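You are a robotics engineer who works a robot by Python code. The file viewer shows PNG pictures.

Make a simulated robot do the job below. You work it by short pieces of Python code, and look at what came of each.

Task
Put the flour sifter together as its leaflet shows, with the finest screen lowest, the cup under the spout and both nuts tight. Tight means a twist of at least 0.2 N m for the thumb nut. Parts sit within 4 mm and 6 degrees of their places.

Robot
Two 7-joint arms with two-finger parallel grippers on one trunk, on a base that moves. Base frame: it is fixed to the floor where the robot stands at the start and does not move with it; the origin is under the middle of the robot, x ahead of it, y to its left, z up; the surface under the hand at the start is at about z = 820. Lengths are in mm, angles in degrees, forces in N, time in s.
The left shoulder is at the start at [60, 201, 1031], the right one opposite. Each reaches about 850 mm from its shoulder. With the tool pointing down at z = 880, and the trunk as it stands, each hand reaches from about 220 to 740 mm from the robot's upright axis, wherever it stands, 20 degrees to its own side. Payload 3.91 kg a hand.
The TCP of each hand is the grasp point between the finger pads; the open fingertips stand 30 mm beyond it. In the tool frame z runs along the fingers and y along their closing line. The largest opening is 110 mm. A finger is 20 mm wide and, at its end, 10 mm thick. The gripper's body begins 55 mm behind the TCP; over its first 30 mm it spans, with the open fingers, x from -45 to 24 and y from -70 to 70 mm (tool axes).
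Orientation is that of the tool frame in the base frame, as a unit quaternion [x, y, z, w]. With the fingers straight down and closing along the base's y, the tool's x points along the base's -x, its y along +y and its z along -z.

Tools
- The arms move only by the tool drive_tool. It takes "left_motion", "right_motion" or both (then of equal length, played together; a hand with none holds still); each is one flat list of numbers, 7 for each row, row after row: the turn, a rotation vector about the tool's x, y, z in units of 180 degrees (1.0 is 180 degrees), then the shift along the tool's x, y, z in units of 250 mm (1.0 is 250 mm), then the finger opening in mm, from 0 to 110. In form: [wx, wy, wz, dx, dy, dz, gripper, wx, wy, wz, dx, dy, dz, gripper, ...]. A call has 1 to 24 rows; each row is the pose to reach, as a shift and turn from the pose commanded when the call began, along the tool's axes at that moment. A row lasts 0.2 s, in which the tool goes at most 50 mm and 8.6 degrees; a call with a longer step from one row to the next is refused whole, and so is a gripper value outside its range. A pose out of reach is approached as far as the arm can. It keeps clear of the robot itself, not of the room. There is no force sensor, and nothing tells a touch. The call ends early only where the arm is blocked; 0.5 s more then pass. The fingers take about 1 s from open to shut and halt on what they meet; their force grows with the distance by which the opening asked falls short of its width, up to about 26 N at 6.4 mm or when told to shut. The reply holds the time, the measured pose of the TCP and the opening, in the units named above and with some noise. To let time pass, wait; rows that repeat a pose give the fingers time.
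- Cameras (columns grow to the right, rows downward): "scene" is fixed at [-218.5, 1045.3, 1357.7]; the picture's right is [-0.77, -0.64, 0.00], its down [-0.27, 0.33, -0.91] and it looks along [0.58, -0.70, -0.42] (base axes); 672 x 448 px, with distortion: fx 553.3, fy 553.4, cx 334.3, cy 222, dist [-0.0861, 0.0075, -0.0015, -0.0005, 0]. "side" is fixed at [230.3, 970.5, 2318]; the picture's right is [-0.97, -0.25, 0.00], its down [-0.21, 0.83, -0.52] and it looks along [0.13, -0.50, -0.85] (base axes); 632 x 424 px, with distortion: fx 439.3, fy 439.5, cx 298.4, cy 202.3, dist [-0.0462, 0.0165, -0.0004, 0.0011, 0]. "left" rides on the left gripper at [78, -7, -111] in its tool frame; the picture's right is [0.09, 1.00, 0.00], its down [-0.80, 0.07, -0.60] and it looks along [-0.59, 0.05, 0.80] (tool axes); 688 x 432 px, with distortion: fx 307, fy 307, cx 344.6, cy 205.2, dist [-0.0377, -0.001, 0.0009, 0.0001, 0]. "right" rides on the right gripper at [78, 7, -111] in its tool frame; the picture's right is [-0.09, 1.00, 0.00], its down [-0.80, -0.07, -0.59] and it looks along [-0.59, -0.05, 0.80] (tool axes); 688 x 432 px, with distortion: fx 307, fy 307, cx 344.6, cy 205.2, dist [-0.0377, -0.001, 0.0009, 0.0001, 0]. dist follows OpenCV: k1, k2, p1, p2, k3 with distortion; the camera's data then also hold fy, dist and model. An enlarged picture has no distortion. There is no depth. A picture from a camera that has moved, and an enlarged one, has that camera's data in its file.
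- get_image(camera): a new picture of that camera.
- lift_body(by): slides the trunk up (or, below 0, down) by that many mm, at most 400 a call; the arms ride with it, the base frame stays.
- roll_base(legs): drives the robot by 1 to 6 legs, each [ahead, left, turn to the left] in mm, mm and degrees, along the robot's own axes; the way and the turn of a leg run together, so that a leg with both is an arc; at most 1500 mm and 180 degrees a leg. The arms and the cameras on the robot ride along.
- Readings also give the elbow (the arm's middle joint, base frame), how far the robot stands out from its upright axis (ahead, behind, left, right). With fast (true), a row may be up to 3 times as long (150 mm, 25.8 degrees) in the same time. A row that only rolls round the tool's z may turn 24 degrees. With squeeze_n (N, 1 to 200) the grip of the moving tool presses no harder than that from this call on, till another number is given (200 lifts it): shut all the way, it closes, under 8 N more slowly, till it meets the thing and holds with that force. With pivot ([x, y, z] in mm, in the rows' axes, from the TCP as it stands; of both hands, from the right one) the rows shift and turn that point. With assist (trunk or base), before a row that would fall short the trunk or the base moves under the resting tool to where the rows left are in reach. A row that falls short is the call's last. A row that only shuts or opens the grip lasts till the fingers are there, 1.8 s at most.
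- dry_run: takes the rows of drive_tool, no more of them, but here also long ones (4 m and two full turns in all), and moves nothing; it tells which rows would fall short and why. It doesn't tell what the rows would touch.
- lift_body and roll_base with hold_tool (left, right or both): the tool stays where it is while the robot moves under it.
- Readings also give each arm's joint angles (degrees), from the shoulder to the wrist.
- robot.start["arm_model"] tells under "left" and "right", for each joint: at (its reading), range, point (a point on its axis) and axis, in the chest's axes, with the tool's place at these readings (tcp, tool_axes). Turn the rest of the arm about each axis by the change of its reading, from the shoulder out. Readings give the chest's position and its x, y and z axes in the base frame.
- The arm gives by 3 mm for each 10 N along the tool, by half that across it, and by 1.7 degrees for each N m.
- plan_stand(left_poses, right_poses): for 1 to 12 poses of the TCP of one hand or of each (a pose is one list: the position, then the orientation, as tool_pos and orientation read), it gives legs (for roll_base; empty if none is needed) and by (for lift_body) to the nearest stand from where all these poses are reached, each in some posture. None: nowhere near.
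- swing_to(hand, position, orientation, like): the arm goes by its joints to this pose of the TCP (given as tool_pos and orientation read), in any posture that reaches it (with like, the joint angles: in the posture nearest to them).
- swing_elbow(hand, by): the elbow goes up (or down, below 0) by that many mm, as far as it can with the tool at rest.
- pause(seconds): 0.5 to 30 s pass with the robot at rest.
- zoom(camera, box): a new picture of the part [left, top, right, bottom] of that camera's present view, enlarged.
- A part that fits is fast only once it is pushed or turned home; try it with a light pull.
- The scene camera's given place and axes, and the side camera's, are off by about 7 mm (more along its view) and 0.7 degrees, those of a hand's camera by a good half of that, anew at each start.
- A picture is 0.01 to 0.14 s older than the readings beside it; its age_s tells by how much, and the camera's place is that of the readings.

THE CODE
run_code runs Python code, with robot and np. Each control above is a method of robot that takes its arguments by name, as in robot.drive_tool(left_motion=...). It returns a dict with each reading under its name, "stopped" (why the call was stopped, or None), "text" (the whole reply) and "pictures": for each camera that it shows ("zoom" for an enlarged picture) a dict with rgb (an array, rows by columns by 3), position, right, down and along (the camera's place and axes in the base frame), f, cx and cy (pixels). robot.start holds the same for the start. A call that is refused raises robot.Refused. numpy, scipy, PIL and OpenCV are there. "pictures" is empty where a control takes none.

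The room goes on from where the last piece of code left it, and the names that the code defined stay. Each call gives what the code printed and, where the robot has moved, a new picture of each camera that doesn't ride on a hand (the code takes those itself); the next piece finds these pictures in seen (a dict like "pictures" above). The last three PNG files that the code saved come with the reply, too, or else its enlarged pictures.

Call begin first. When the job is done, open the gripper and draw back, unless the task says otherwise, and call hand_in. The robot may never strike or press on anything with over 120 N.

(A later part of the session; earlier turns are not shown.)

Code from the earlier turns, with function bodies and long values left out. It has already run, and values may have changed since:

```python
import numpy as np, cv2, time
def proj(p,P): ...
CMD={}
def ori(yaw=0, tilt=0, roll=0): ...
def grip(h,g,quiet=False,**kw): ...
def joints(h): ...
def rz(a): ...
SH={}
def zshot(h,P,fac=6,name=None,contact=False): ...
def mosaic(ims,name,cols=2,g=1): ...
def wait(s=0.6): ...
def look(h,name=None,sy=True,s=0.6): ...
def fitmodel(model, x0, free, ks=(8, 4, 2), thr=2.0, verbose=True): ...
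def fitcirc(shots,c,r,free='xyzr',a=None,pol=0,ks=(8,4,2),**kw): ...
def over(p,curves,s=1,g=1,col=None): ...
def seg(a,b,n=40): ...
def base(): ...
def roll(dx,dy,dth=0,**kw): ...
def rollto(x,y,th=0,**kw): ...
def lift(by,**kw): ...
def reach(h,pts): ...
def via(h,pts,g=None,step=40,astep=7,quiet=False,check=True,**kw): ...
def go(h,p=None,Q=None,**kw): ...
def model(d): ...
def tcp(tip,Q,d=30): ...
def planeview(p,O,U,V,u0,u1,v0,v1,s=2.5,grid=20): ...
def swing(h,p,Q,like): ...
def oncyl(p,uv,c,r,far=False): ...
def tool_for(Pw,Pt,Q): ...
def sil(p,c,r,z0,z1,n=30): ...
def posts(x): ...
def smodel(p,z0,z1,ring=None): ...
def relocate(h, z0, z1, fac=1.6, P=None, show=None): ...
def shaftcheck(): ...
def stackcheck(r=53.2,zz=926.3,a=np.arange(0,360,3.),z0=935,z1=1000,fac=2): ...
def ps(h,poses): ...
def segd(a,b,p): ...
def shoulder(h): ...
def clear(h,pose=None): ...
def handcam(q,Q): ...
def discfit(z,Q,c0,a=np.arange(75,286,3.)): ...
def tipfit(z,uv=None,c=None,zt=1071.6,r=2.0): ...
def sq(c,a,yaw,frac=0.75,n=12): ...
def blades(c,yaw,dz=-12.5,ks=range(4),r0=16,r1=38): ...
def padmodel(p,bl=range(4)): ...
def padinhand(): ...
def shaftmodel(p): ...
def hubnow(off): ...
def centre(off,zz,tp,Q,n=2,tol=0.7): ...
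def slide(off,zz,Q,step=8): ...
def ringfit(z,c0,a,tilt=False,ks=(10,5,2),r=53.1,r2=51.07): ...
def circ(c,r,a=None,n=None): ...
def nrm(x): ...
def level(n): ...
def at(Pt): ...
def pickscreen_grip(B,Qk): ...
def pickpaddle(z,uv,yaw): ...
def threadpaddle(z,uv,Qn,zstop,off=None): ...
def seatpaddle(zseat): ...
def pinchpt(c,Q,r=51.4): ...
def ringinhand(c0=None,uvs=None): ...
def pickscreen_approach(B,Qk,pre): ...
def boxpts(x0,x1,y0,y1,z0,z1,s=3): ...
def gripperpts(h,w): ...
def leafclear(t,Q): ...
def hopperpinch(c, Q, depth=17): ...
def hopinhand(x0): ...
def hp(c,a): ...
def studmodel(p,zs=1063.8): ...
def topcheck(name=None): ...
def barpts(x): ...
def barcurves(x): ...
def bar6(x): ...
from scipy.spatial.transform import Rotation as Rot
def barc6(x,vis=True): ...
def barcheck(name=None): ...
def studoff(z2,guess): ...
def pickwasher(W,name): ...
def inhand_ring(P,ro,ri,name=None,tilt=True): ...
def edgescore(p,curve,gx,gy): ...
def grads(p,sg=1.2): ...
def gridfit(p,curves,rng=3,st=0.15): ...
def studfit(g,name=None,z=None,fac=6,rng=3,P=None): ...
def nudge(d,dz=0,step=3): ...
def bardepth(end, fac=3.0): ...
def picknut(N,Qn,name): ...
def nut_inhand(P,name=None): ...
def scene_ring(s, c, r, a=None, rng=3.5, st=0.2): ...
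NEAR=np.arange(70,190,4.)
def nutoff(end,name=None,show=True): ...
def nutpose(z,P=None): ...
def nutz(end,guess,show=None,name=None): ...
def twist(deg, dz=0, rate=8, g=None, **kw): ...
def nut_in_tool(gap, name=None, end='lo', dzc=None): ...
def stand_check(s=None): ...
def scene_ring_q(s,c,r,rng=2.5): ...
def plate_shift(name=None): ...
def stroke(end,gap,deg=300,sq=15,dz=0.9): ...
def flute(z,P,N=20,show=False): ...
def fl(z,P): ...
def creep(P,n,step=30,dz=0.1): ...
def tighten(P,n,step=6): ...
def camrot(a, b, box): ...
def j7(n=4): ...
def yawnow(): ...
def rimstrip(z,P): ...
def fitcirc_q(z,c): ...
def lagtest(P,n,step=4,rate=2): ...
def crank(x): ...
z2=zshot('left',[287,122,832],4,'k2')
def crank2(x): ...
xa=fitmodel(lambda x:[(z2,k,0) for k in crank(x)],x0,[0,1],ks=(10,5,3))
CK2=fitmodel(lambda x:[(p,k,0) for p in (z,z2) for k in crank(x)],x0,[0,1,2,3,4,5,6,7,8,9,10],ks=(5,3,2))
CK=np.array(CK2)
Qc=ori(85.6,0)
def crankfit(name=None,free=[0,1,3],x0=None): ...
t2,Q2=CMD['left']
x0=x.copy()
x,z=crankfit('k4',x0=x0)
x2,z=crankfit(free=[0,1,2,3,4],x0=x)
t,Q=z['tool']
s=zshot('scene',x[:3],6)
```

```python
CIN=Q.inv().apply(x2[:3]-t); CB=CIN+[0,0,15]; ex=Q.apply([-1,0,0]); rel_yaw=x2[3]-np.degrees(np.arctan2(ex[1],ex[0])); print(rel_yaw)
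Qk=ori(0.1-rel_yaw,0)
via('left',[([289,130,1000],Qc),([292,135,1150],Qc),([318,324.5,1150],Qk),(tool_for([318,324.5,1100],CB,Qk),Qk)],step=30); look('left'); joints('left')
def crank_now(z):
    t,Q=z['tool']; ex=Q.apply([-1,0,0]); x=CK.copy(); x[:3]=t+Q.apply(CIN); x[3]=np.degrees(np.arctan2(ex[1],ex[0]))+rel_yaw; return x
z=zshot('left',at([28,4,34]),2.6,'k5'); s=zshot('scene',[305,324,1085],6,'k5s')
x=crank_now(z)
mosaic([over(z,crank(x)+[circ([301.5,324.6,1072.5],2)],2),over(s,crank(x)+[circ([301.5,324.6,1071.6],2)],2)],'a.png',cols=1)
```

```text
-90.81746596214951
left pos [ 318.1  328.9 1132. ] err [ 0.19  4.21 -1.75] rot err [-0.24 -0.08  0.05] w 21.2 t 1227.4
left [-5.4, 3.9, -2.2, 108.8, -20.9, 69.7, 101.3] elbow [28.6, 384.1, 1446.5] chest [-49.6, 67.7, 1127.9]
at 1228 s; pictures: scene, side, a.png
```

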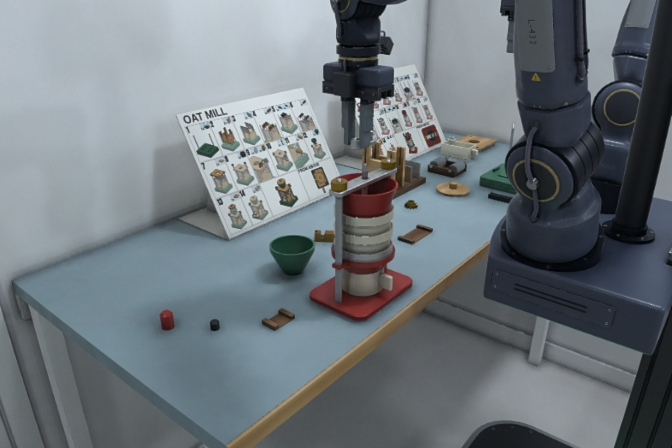

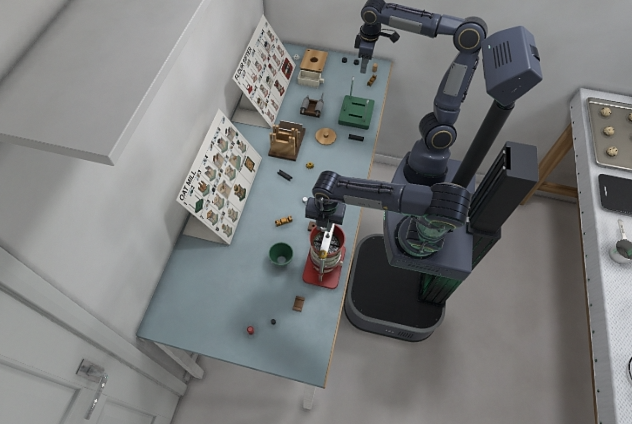

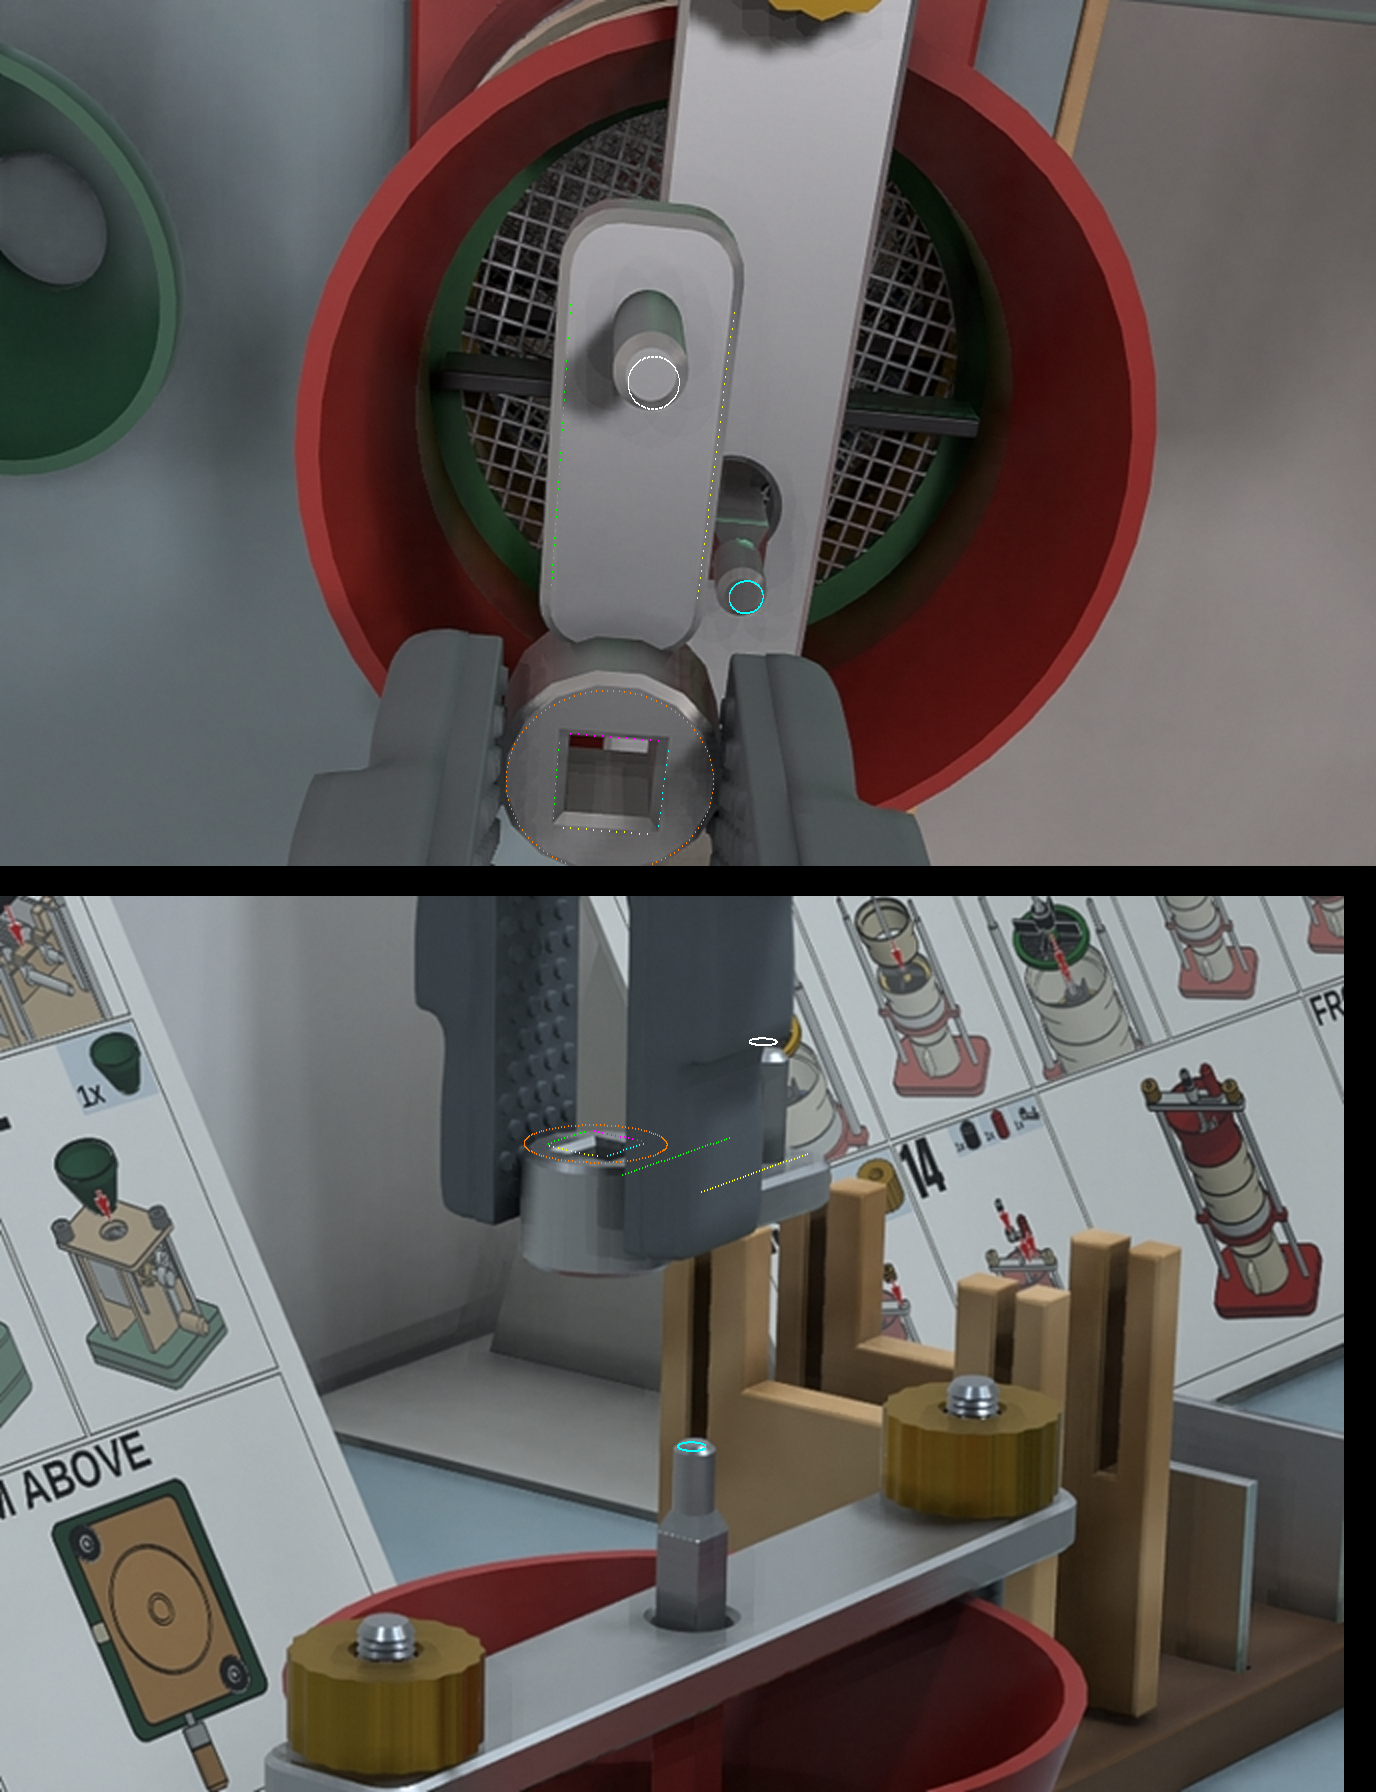

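```python
x3=np.array(fitmodel(lambda x:[(z,k,0) for k in crank(x)],x,[0,1,2,3,4],ks=(8,5,3,2)))
t,Q=z['tool']; print('hub in tool',Q.inv().apply(x3[:3]-t),'tilt',x3[4],'yaw',x3[3])
tp=fitcirc([z],[301.5,324.6,1072.3],2,'xy',ks=(5,3,2))
mosaic([over(z,crank(x3)+[circ(tp[:3],2)],2)],'a.png',cols=1)
```

```text
fit [ 317.76  323.99 1119.89    0.71   -4.2     5.21   10.04   40.      6.69    7.01   -9.14] inl 206 / 368 med 0.52
hub in tool [ 3.97 -0.68 12.59] tilt -4.195755165051616 yaw 0.7102813893757817
fit [ 301.5  324.9 1072.3    2. ] inl 48 / 120 med 0.82
at 1228 s; pictures: a.png
```

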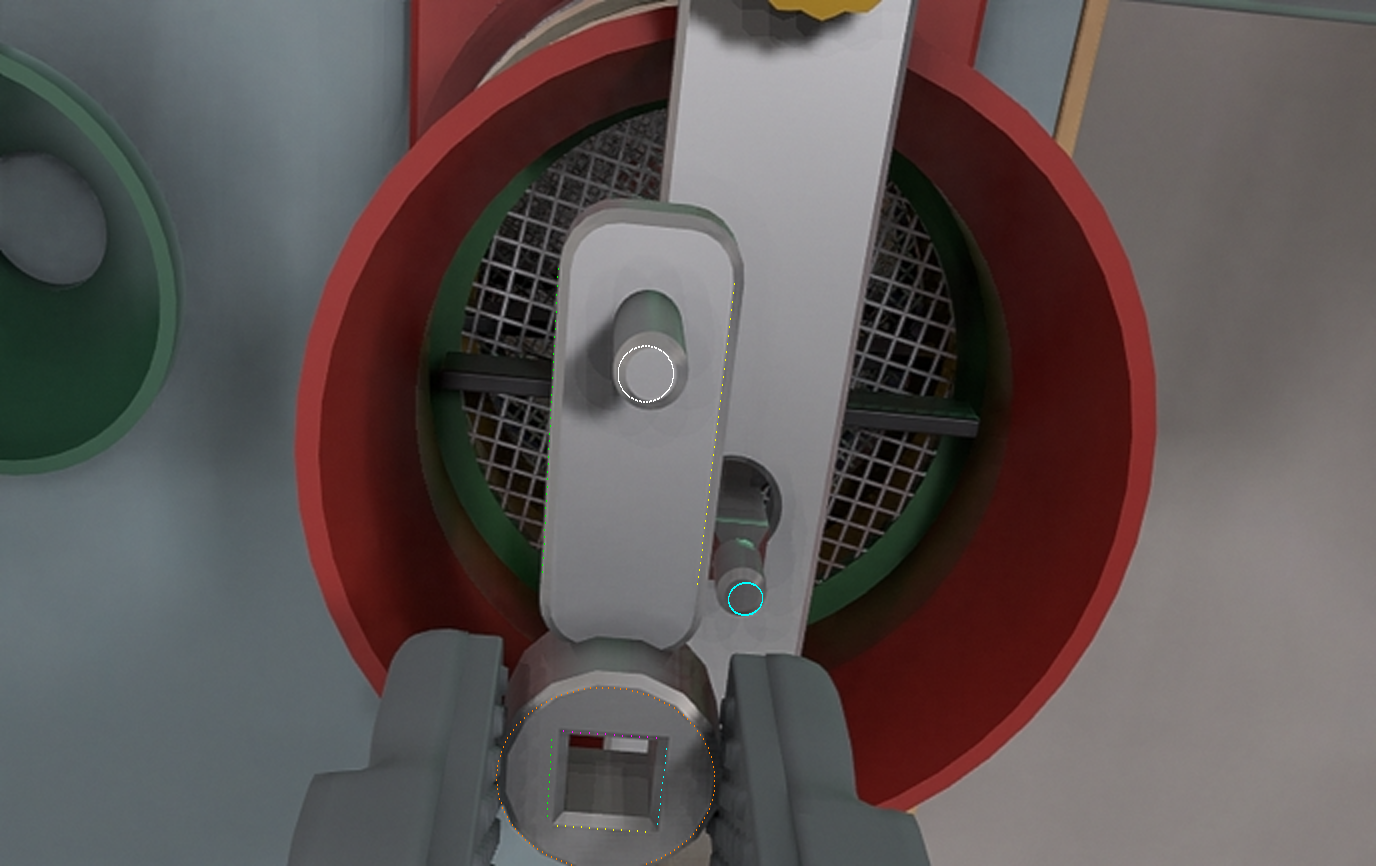

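```python
from scipy.optimize import least_squares
def crankpts(x):
    c=np.array(x[:3]);R=rz(x[3])*Rot.from_euler('x',x[4],degrees=True); a=x[5]
    return c+R.apply([[a,-a,0],[-a,-a,0],[-a,a,0],[a,a,0],[0,-x[7],x[8]]])
obs=np.array([(560,729),(669,737),(658,830),(554,824),(651,376.5)])/2-0.25
def res(v):
    y=x.copy(); y[[0,1,3,4]]=v; return (np.array(proj(z,crankpts(y)))[:,:2]-obs).ravel()
r=least_squares(res,x[[0,1,3,4]]); y=x.copy(); y[[0,1,3,4]]=r.x; print(r.x,np.round(r.fun,1),'hub in tool',Q.inv().apply(y[:3]-t))
mosaic([over(z,crank(y),2),over(SH['k5s'],crank(y),2)],'a.png',cols=1)
```

```text
[317.03 327.37   0.54   0.17] [-0.1 -0.1  0.2  0.   0.3  0.4 -0.3 -0.4 -0.1  0. ] hub in tool [ 0.54 -0.01 18.75]
at 1228 s; pictures: a.png
```

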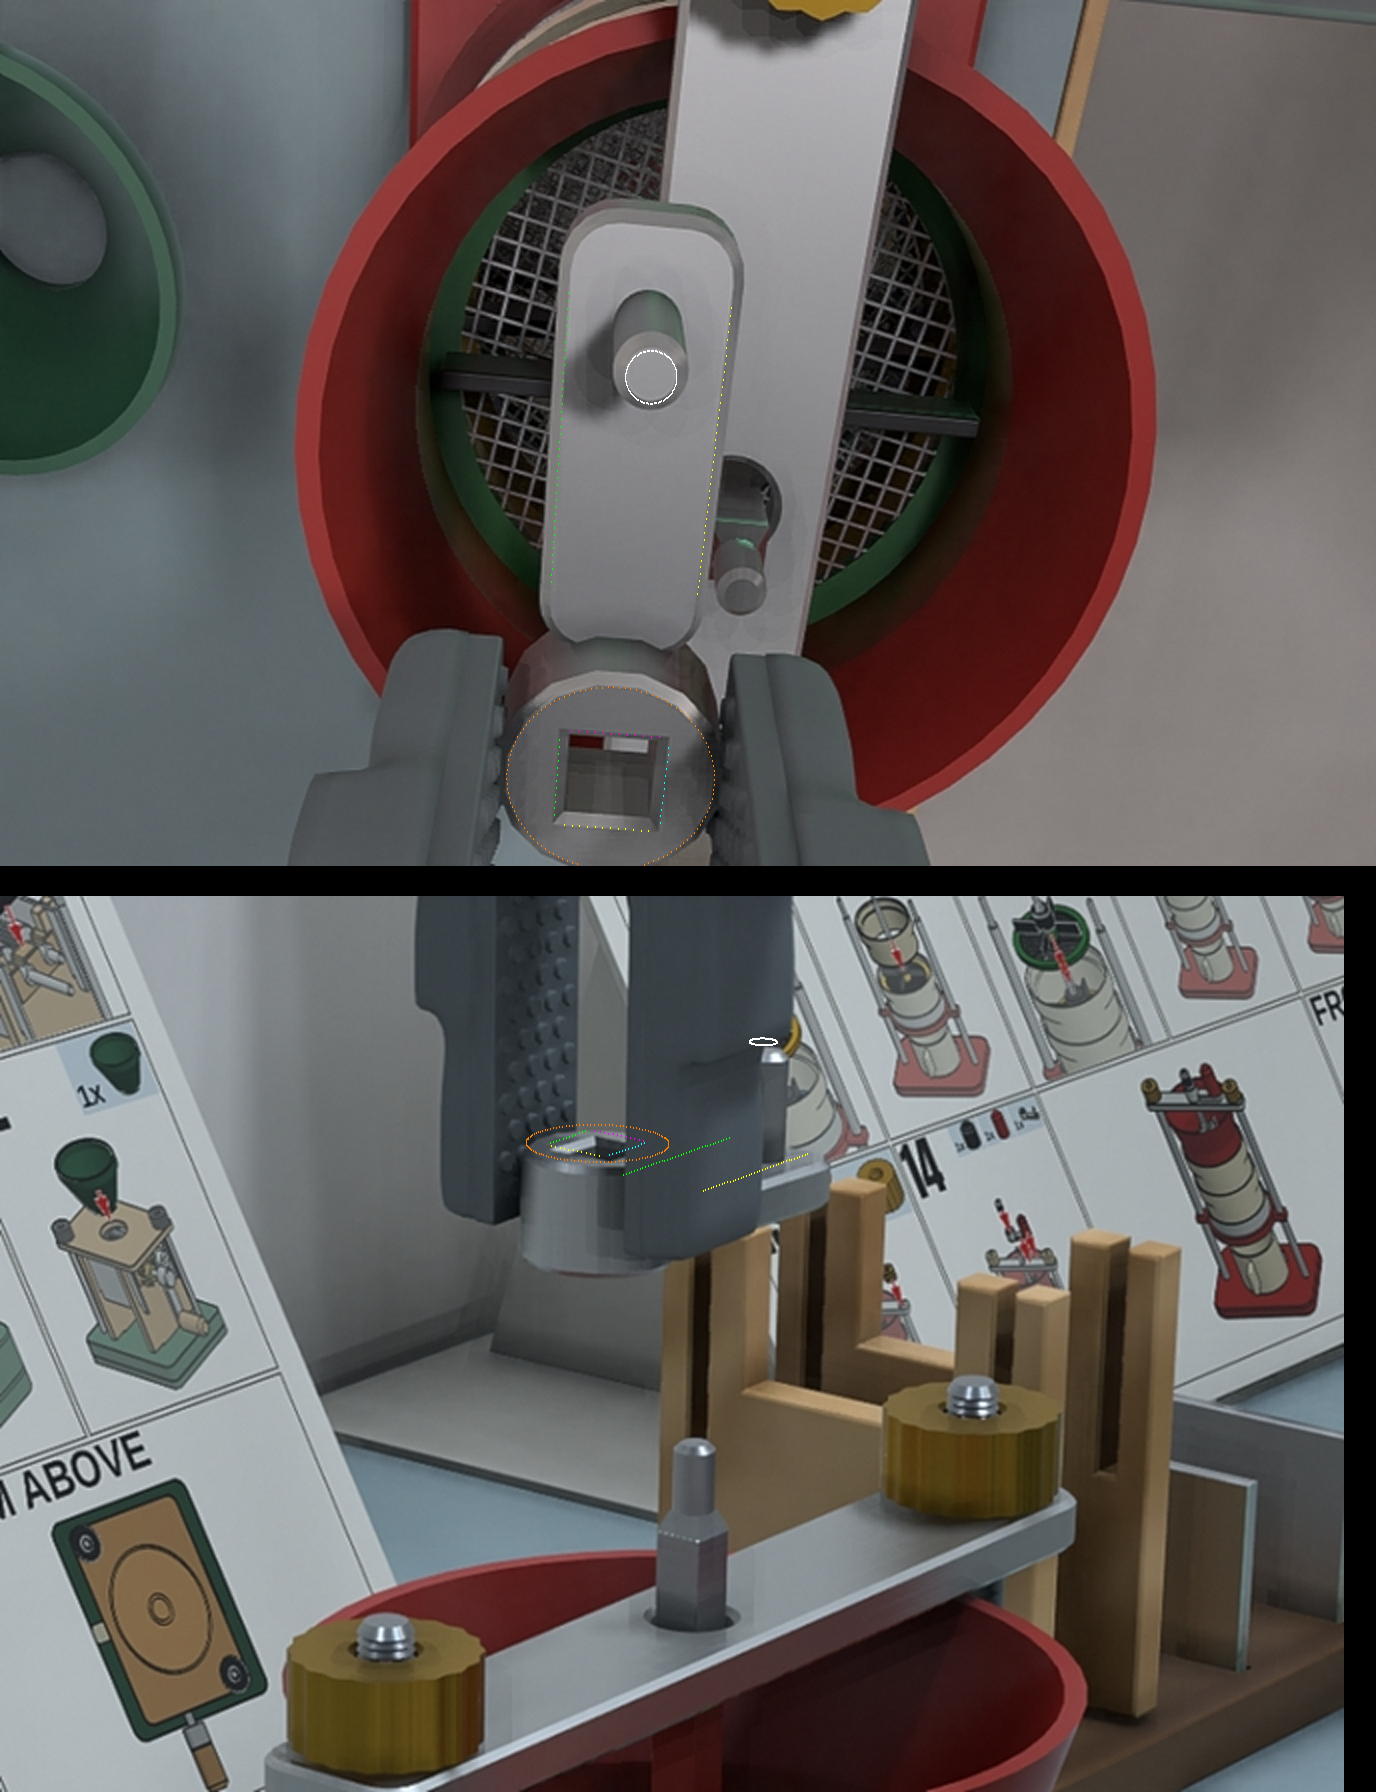

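```python
CIN=np.array([0.55,0,18.9]); CB=CIN+[0,0,15]; rel_yaw+=0.3
Qk=ori(0.1-rel_yaw,0)
via('left',[(tool_for([301.9,324.4,1090],CB,Qk),Qk),(tool_for([301.9,324.4,1077],CB,Qk),Qk)],step=6); look('left')
def crankcheck(name=None):
    z=zshot('left',at([20,0,30]),2.6,name); s=zshot('scene',[302,324,1065],6,name+'s' if name else None); x=crank_now(z)
    print('hub top',x[:3],'yaw',x[3])
    xb=fitmodel(lambda v:[(z,k,0) for k in [seg([v[0]+13*sg,268,v[1]],[v[0]+13*sg,310,v[1]],60) for sg in(-1,1)]],[301.7,1046],[0],ks=(10,5,3))
    print('bar x - hub x',xb[0]-x[0])
    ex=[circ([301.5,324.2,1071.6],2)]+[seg([xb[0]+13*sg,268,1046],[xb[0]+13*sg,310,1046],60) for sg in(-1,1)]
    mosaic([over(z,crank(x)+ex,2),over(s,crank(x)[:5]+ex[:1]+[circ(x[:3]-[0,0,14],10.9,NEAR)],2)],'a.png',cols=1)
crankcheck('k6')
```

```text
left pos [ 304.   322.4 1111.3] err [ 2.11 -2.55  0.4 ] rot err [ 0.41 -0.08  0.19] w 21.2 t 1229.5
hub top [ 302.92  322.15 1092.16] yaw 0.3872749185236586
fit [ 302.5 1046. ] inl 106 / 120 med 0.28
bar x - hub x -0.41974771671397093
at 1230 s; pictures: scene, side, a.png
```

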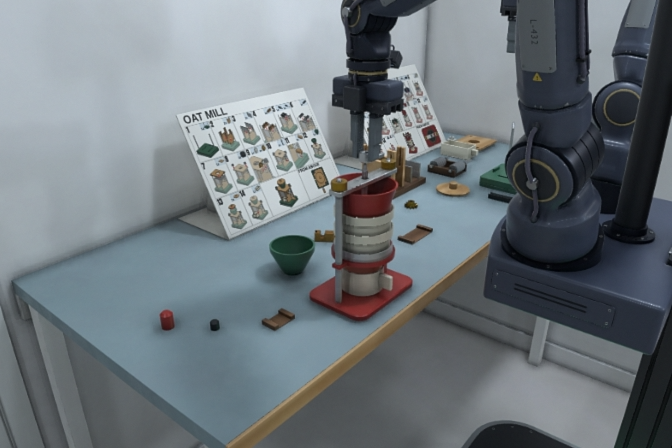

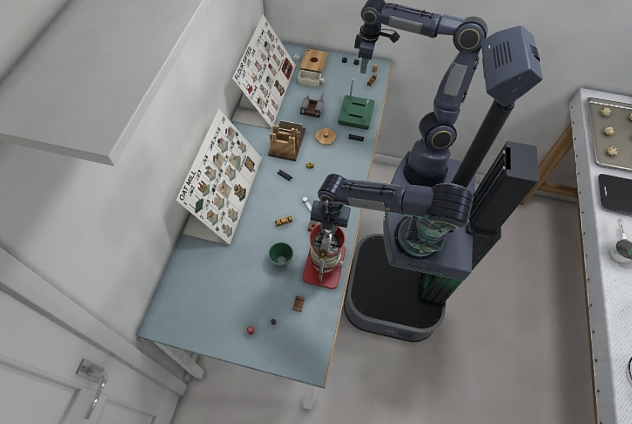

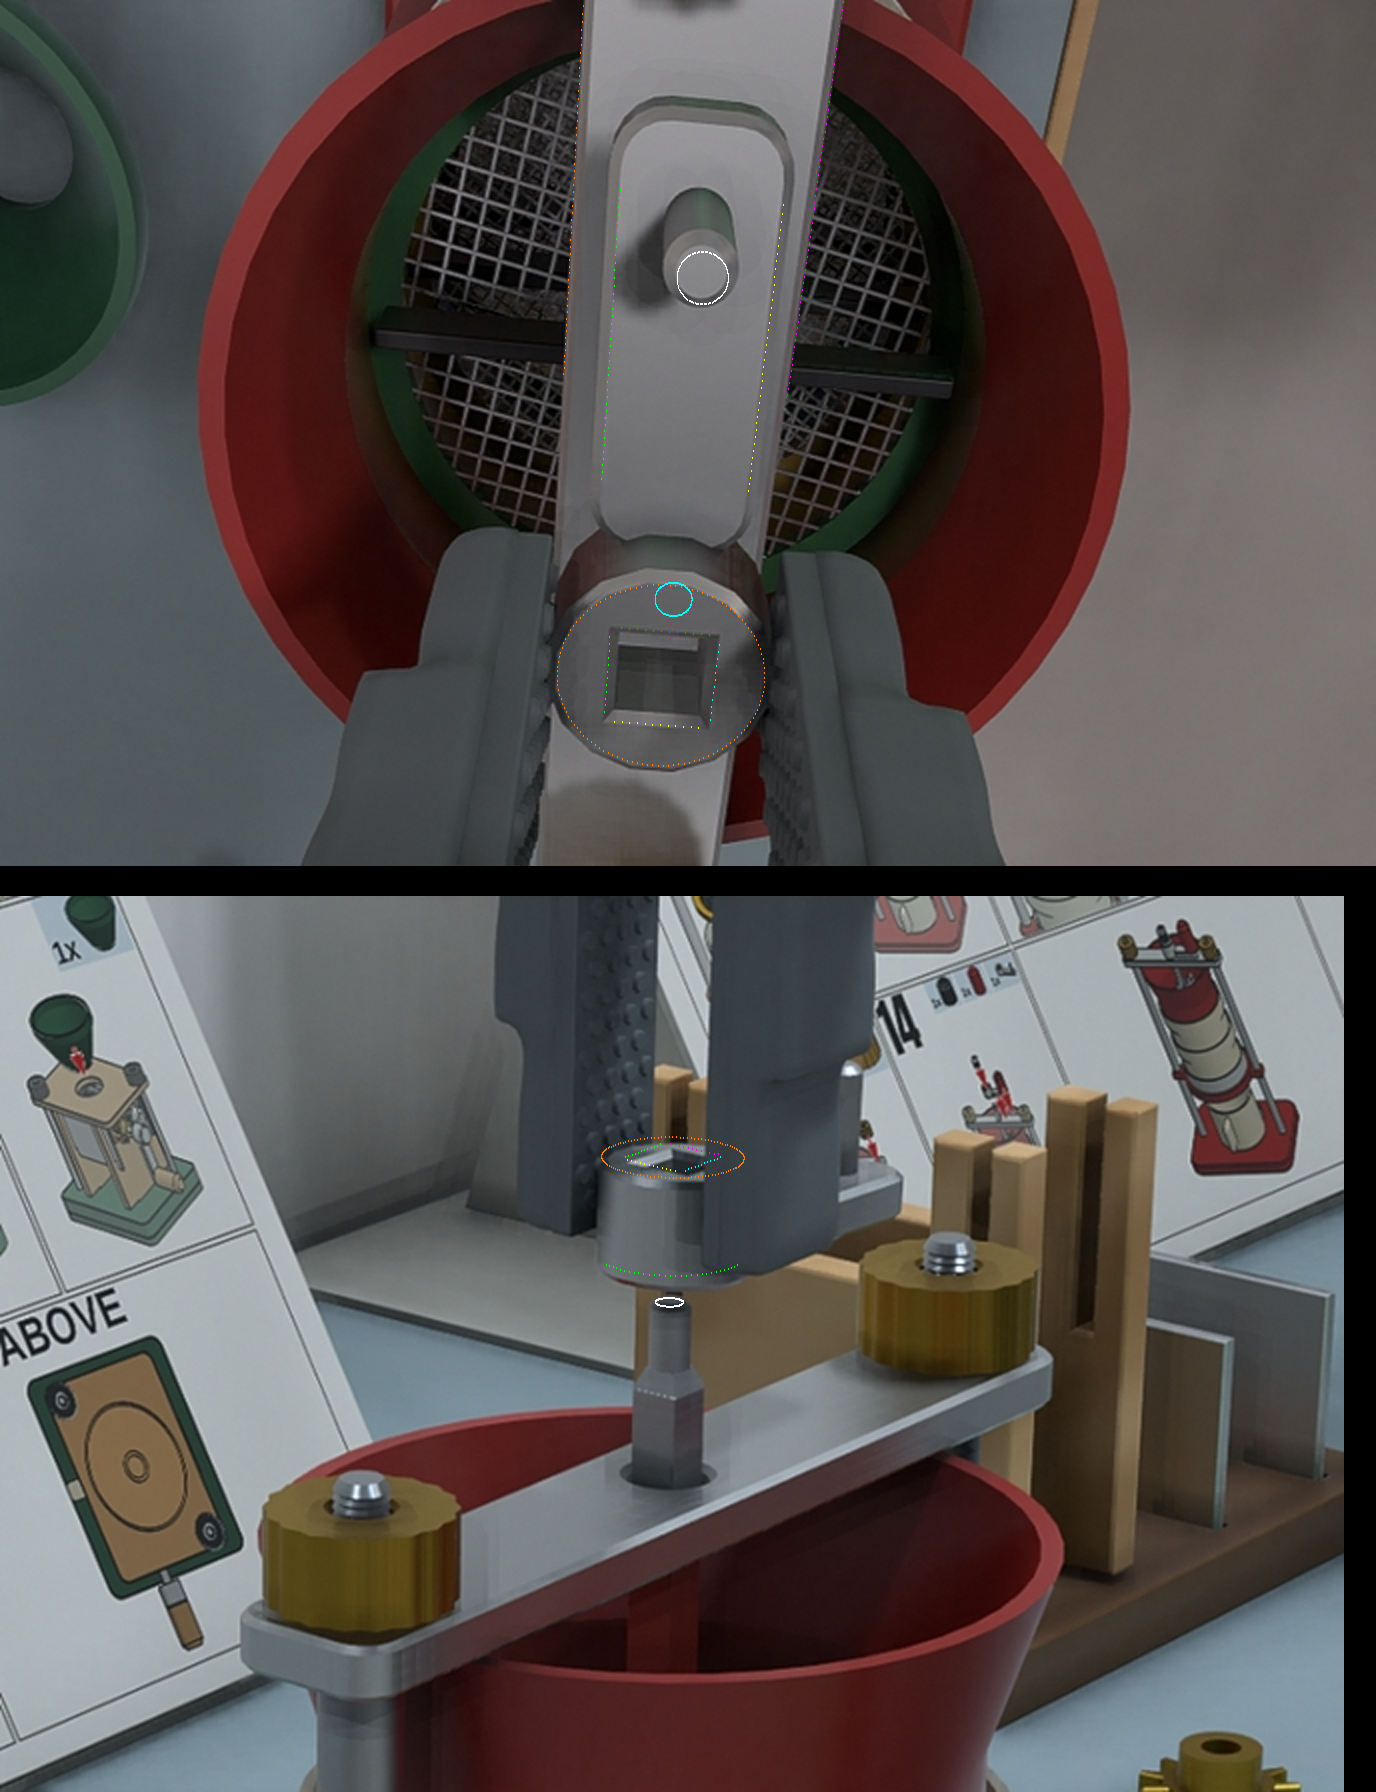

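```python
t,Q=CMD['left']
via('left',[(t+[-0.5,0.6,-3],Qk),(t+[-0.5,0.6,-15],Qk)],step=2,check=False); look('left')
crankcheck('k7')
```

```text
left pos [ 302.4  323.8 1096.9] err [-0.01  0.63  0.83] rot err [-0.33  0.16 -0.29] w 21.2 t 1232.0
hub top [ 301.79  322.96 1077.95] yaw -0.17557804232811236
fit [ 301.62 1046.  ] inl 112 / 120 med 0.35
bar x - hub x -0.17681292798278037
at 1233 s; pictures: scene, side, a.png
```

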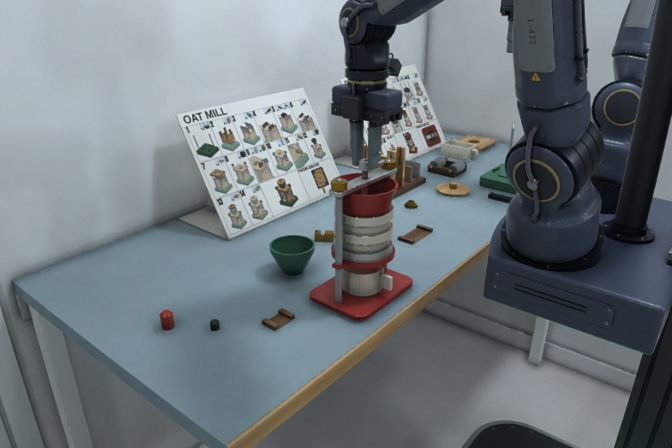

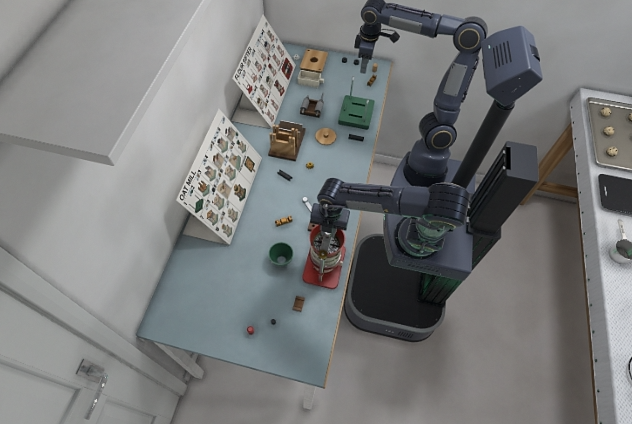

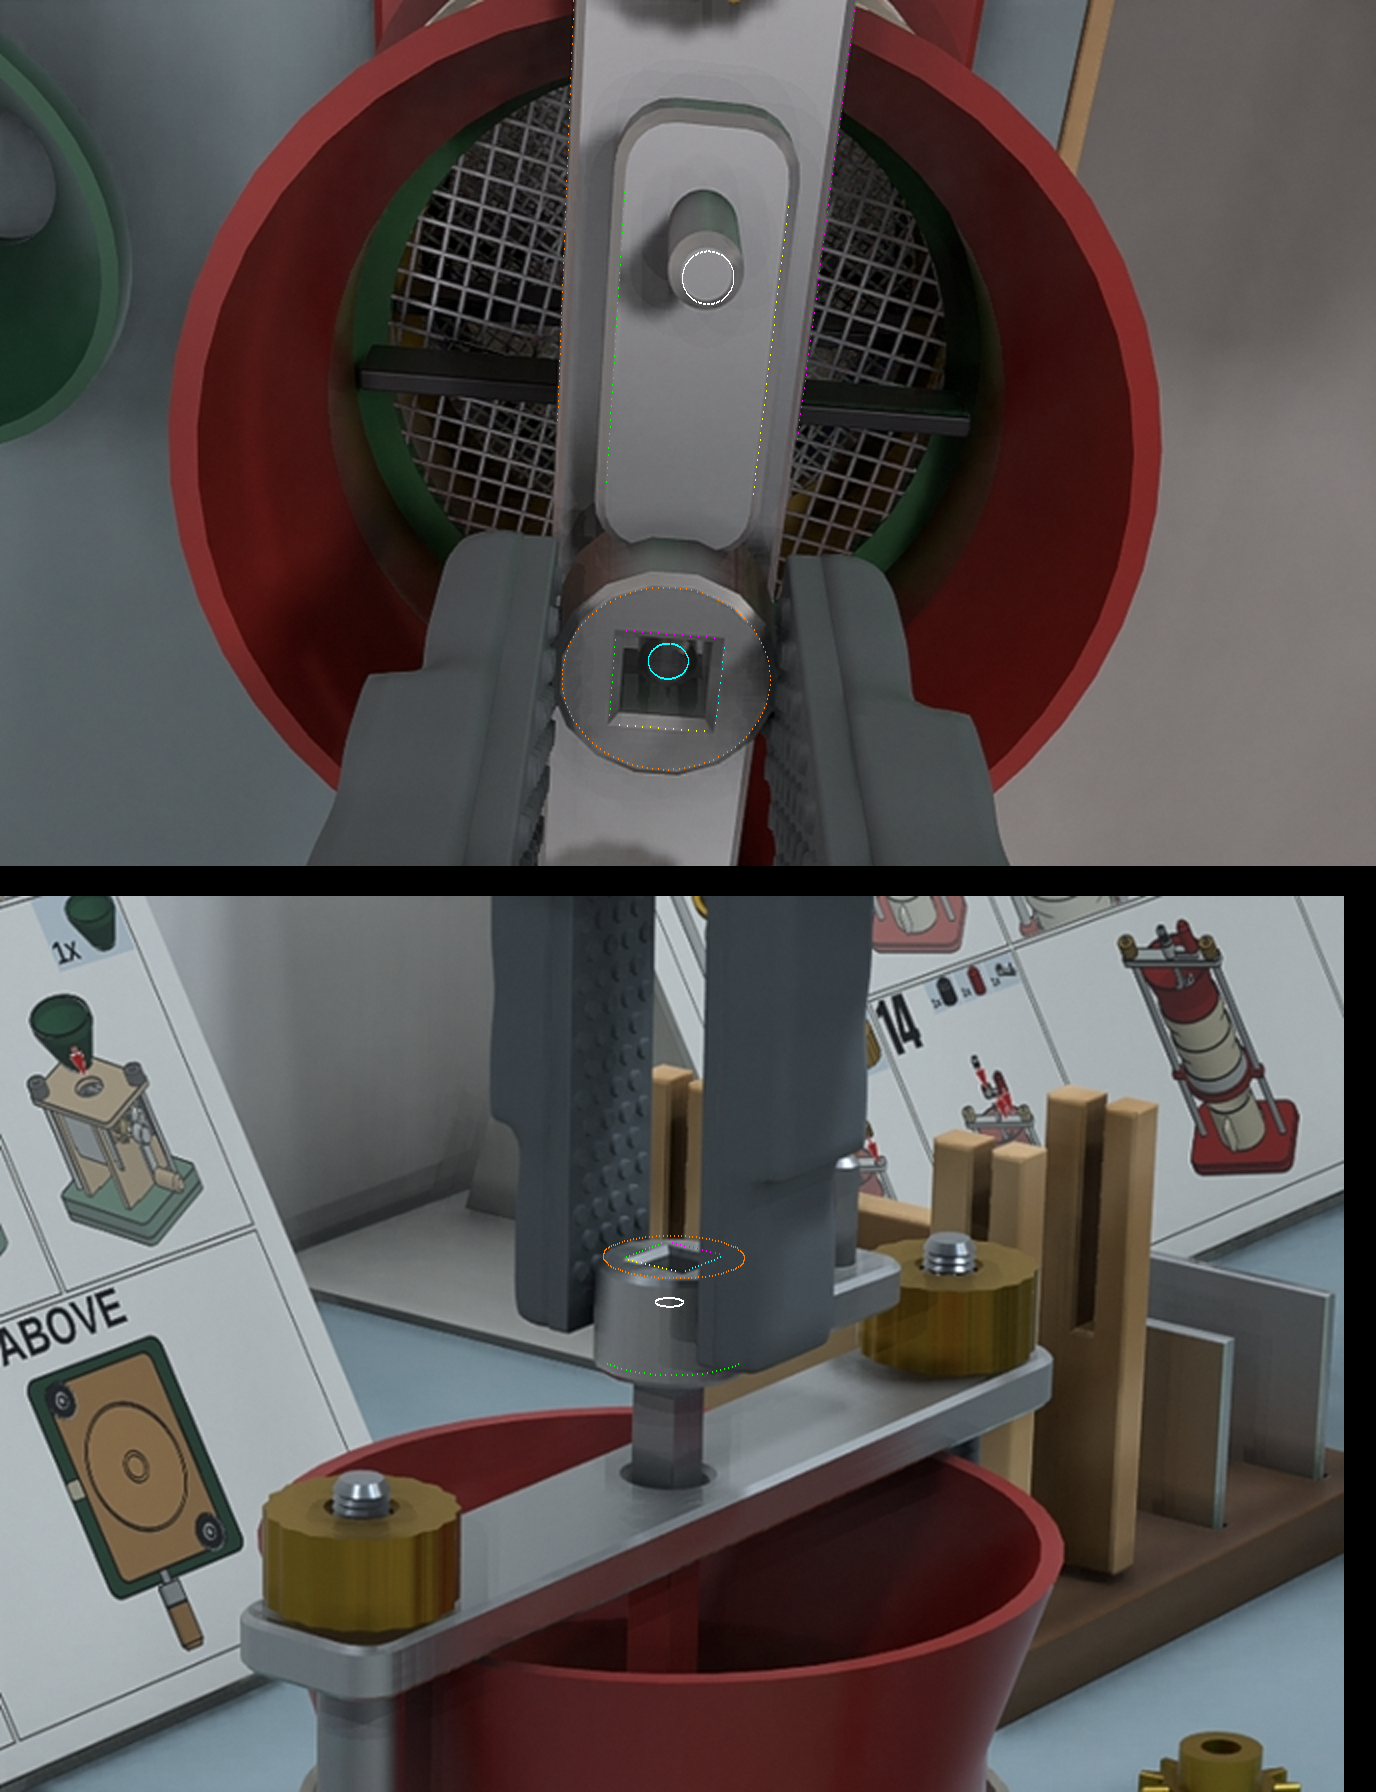

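```python
t,Q=CMD['left']
go('left',t+[-0.1,0,-10],Qk,step=1.5); look('left')
crankcheck('k8')
```

```text
left pos [ 303.   324.5 1087. ] err [1.25 0.91 0.15] rot err [ 0.16 -0.16 -0.29] w 21.2 t 1234.3
hub top [ 302.59  323.93 1068.22] yaw -0.19914270984673976
fit [ 301.89 1046.  ] inl 113 / 120 med 0.35
bar x - hub x -0.7029321708156999
at 1235 s; pictures: scene, side, a.png
```

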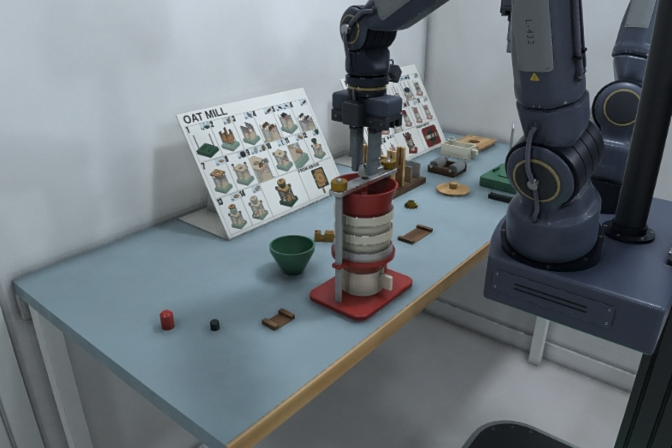

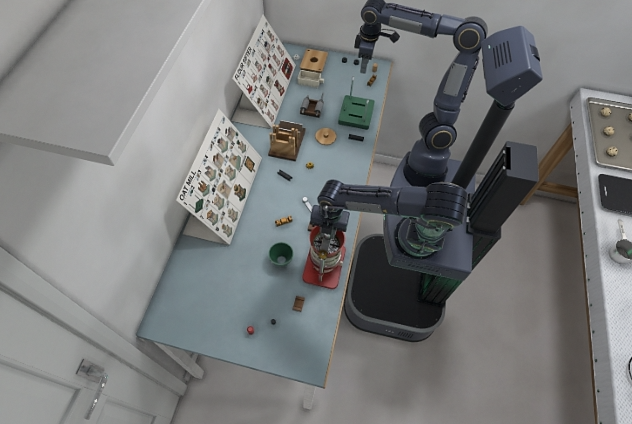

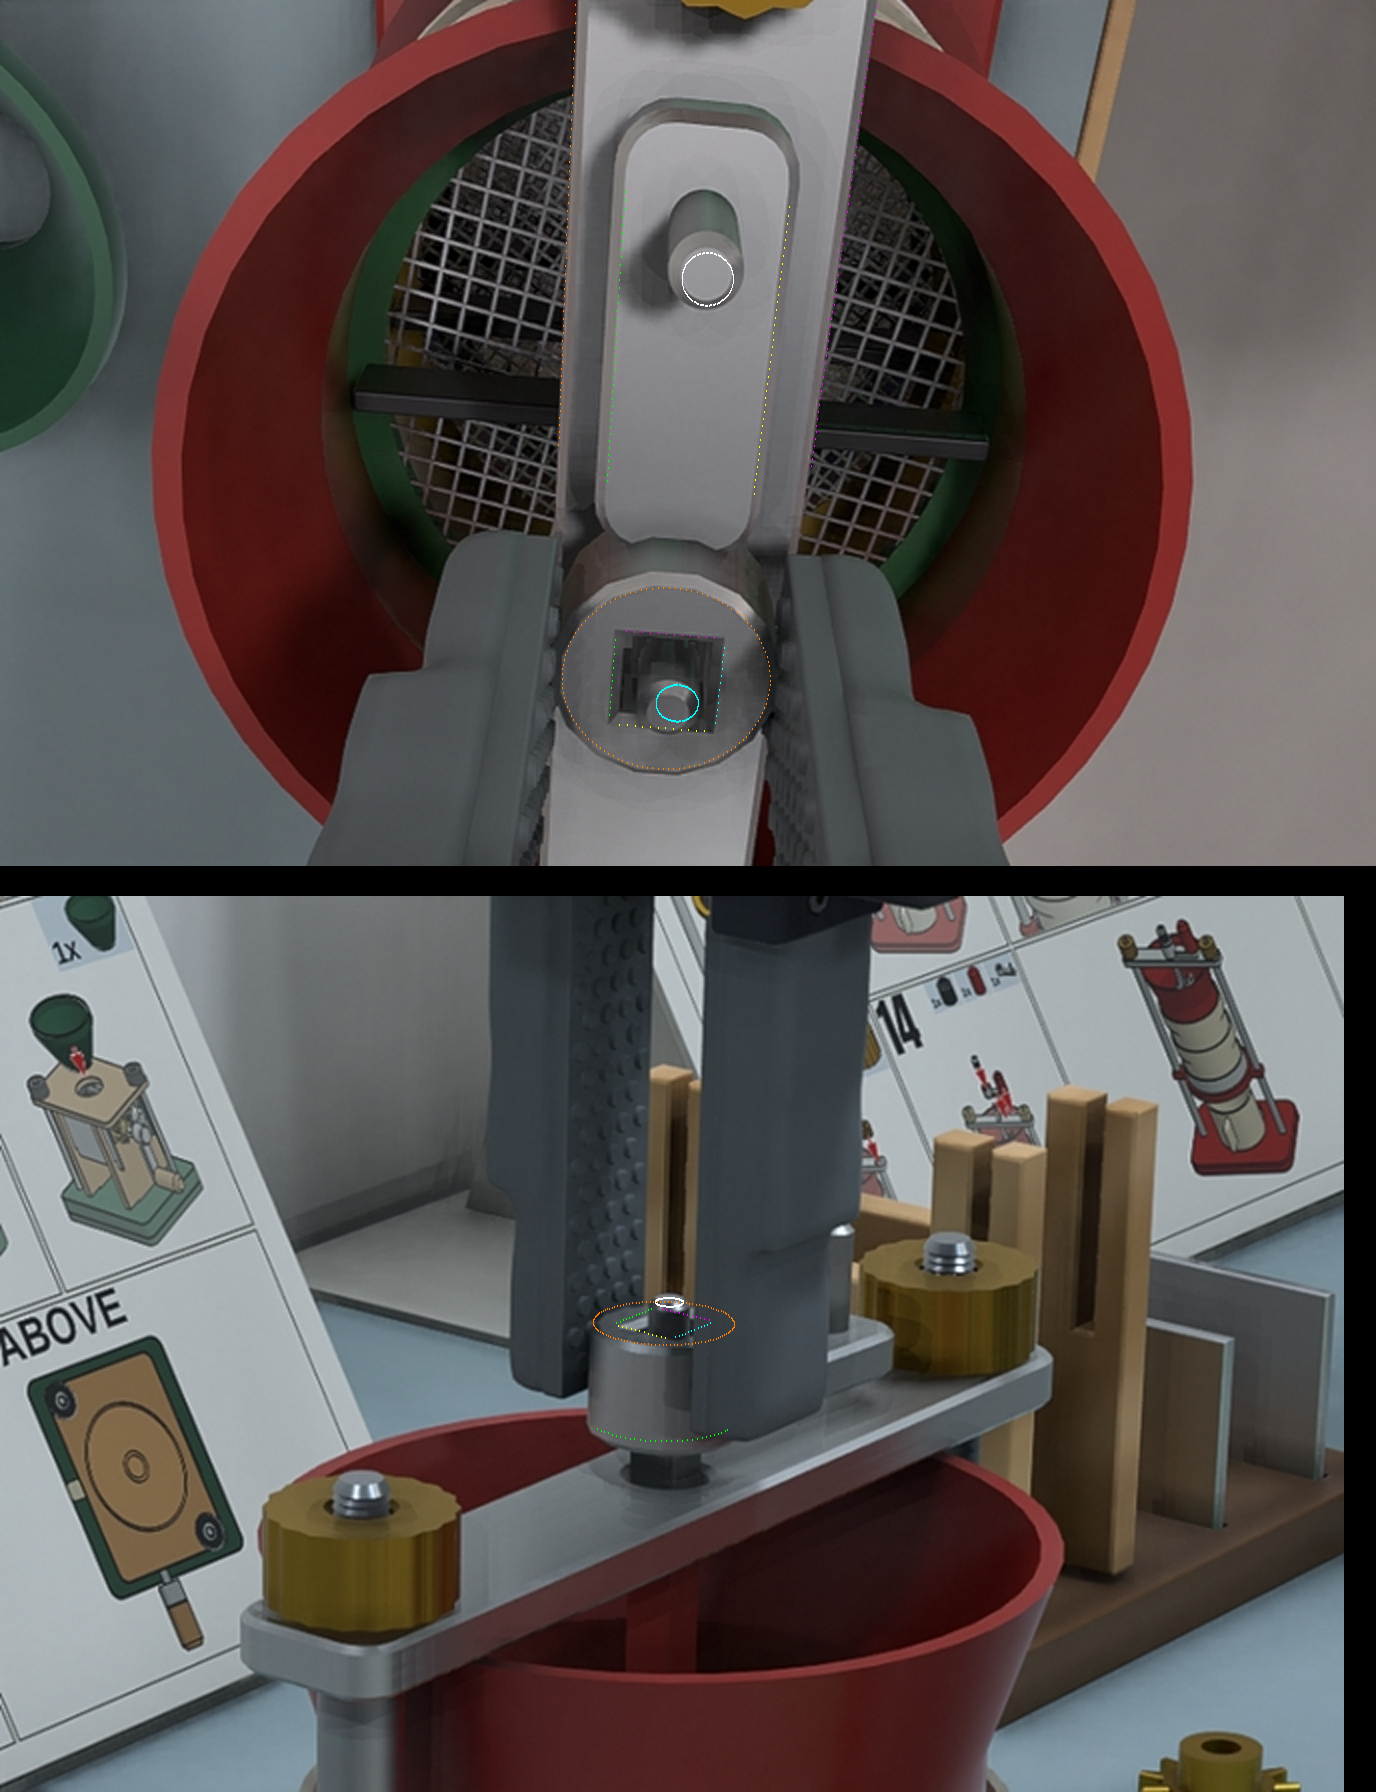

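```python
t,Q=CMD['left']
go('left',t+[-0.5,-0.4,-7.8],Qk,step=1.2); look('left')
crankcheck('k9')
```

```text
left pos [ 303.9  323.3 1080.7] err [ 1.86 -0.74  1.38] rot err [ 0.16 -0.32  0.19] w 21.2 t 1236.5
hub top [ 302.8   322.12 1061.93] yaw 0.27152205647175265
fit [ 302.47 1046.  ] inl 103 / 120 med 0.41
bar x - hub x -0.32243539756029804
at 1237 s; pictures: scene, side, a.png
```

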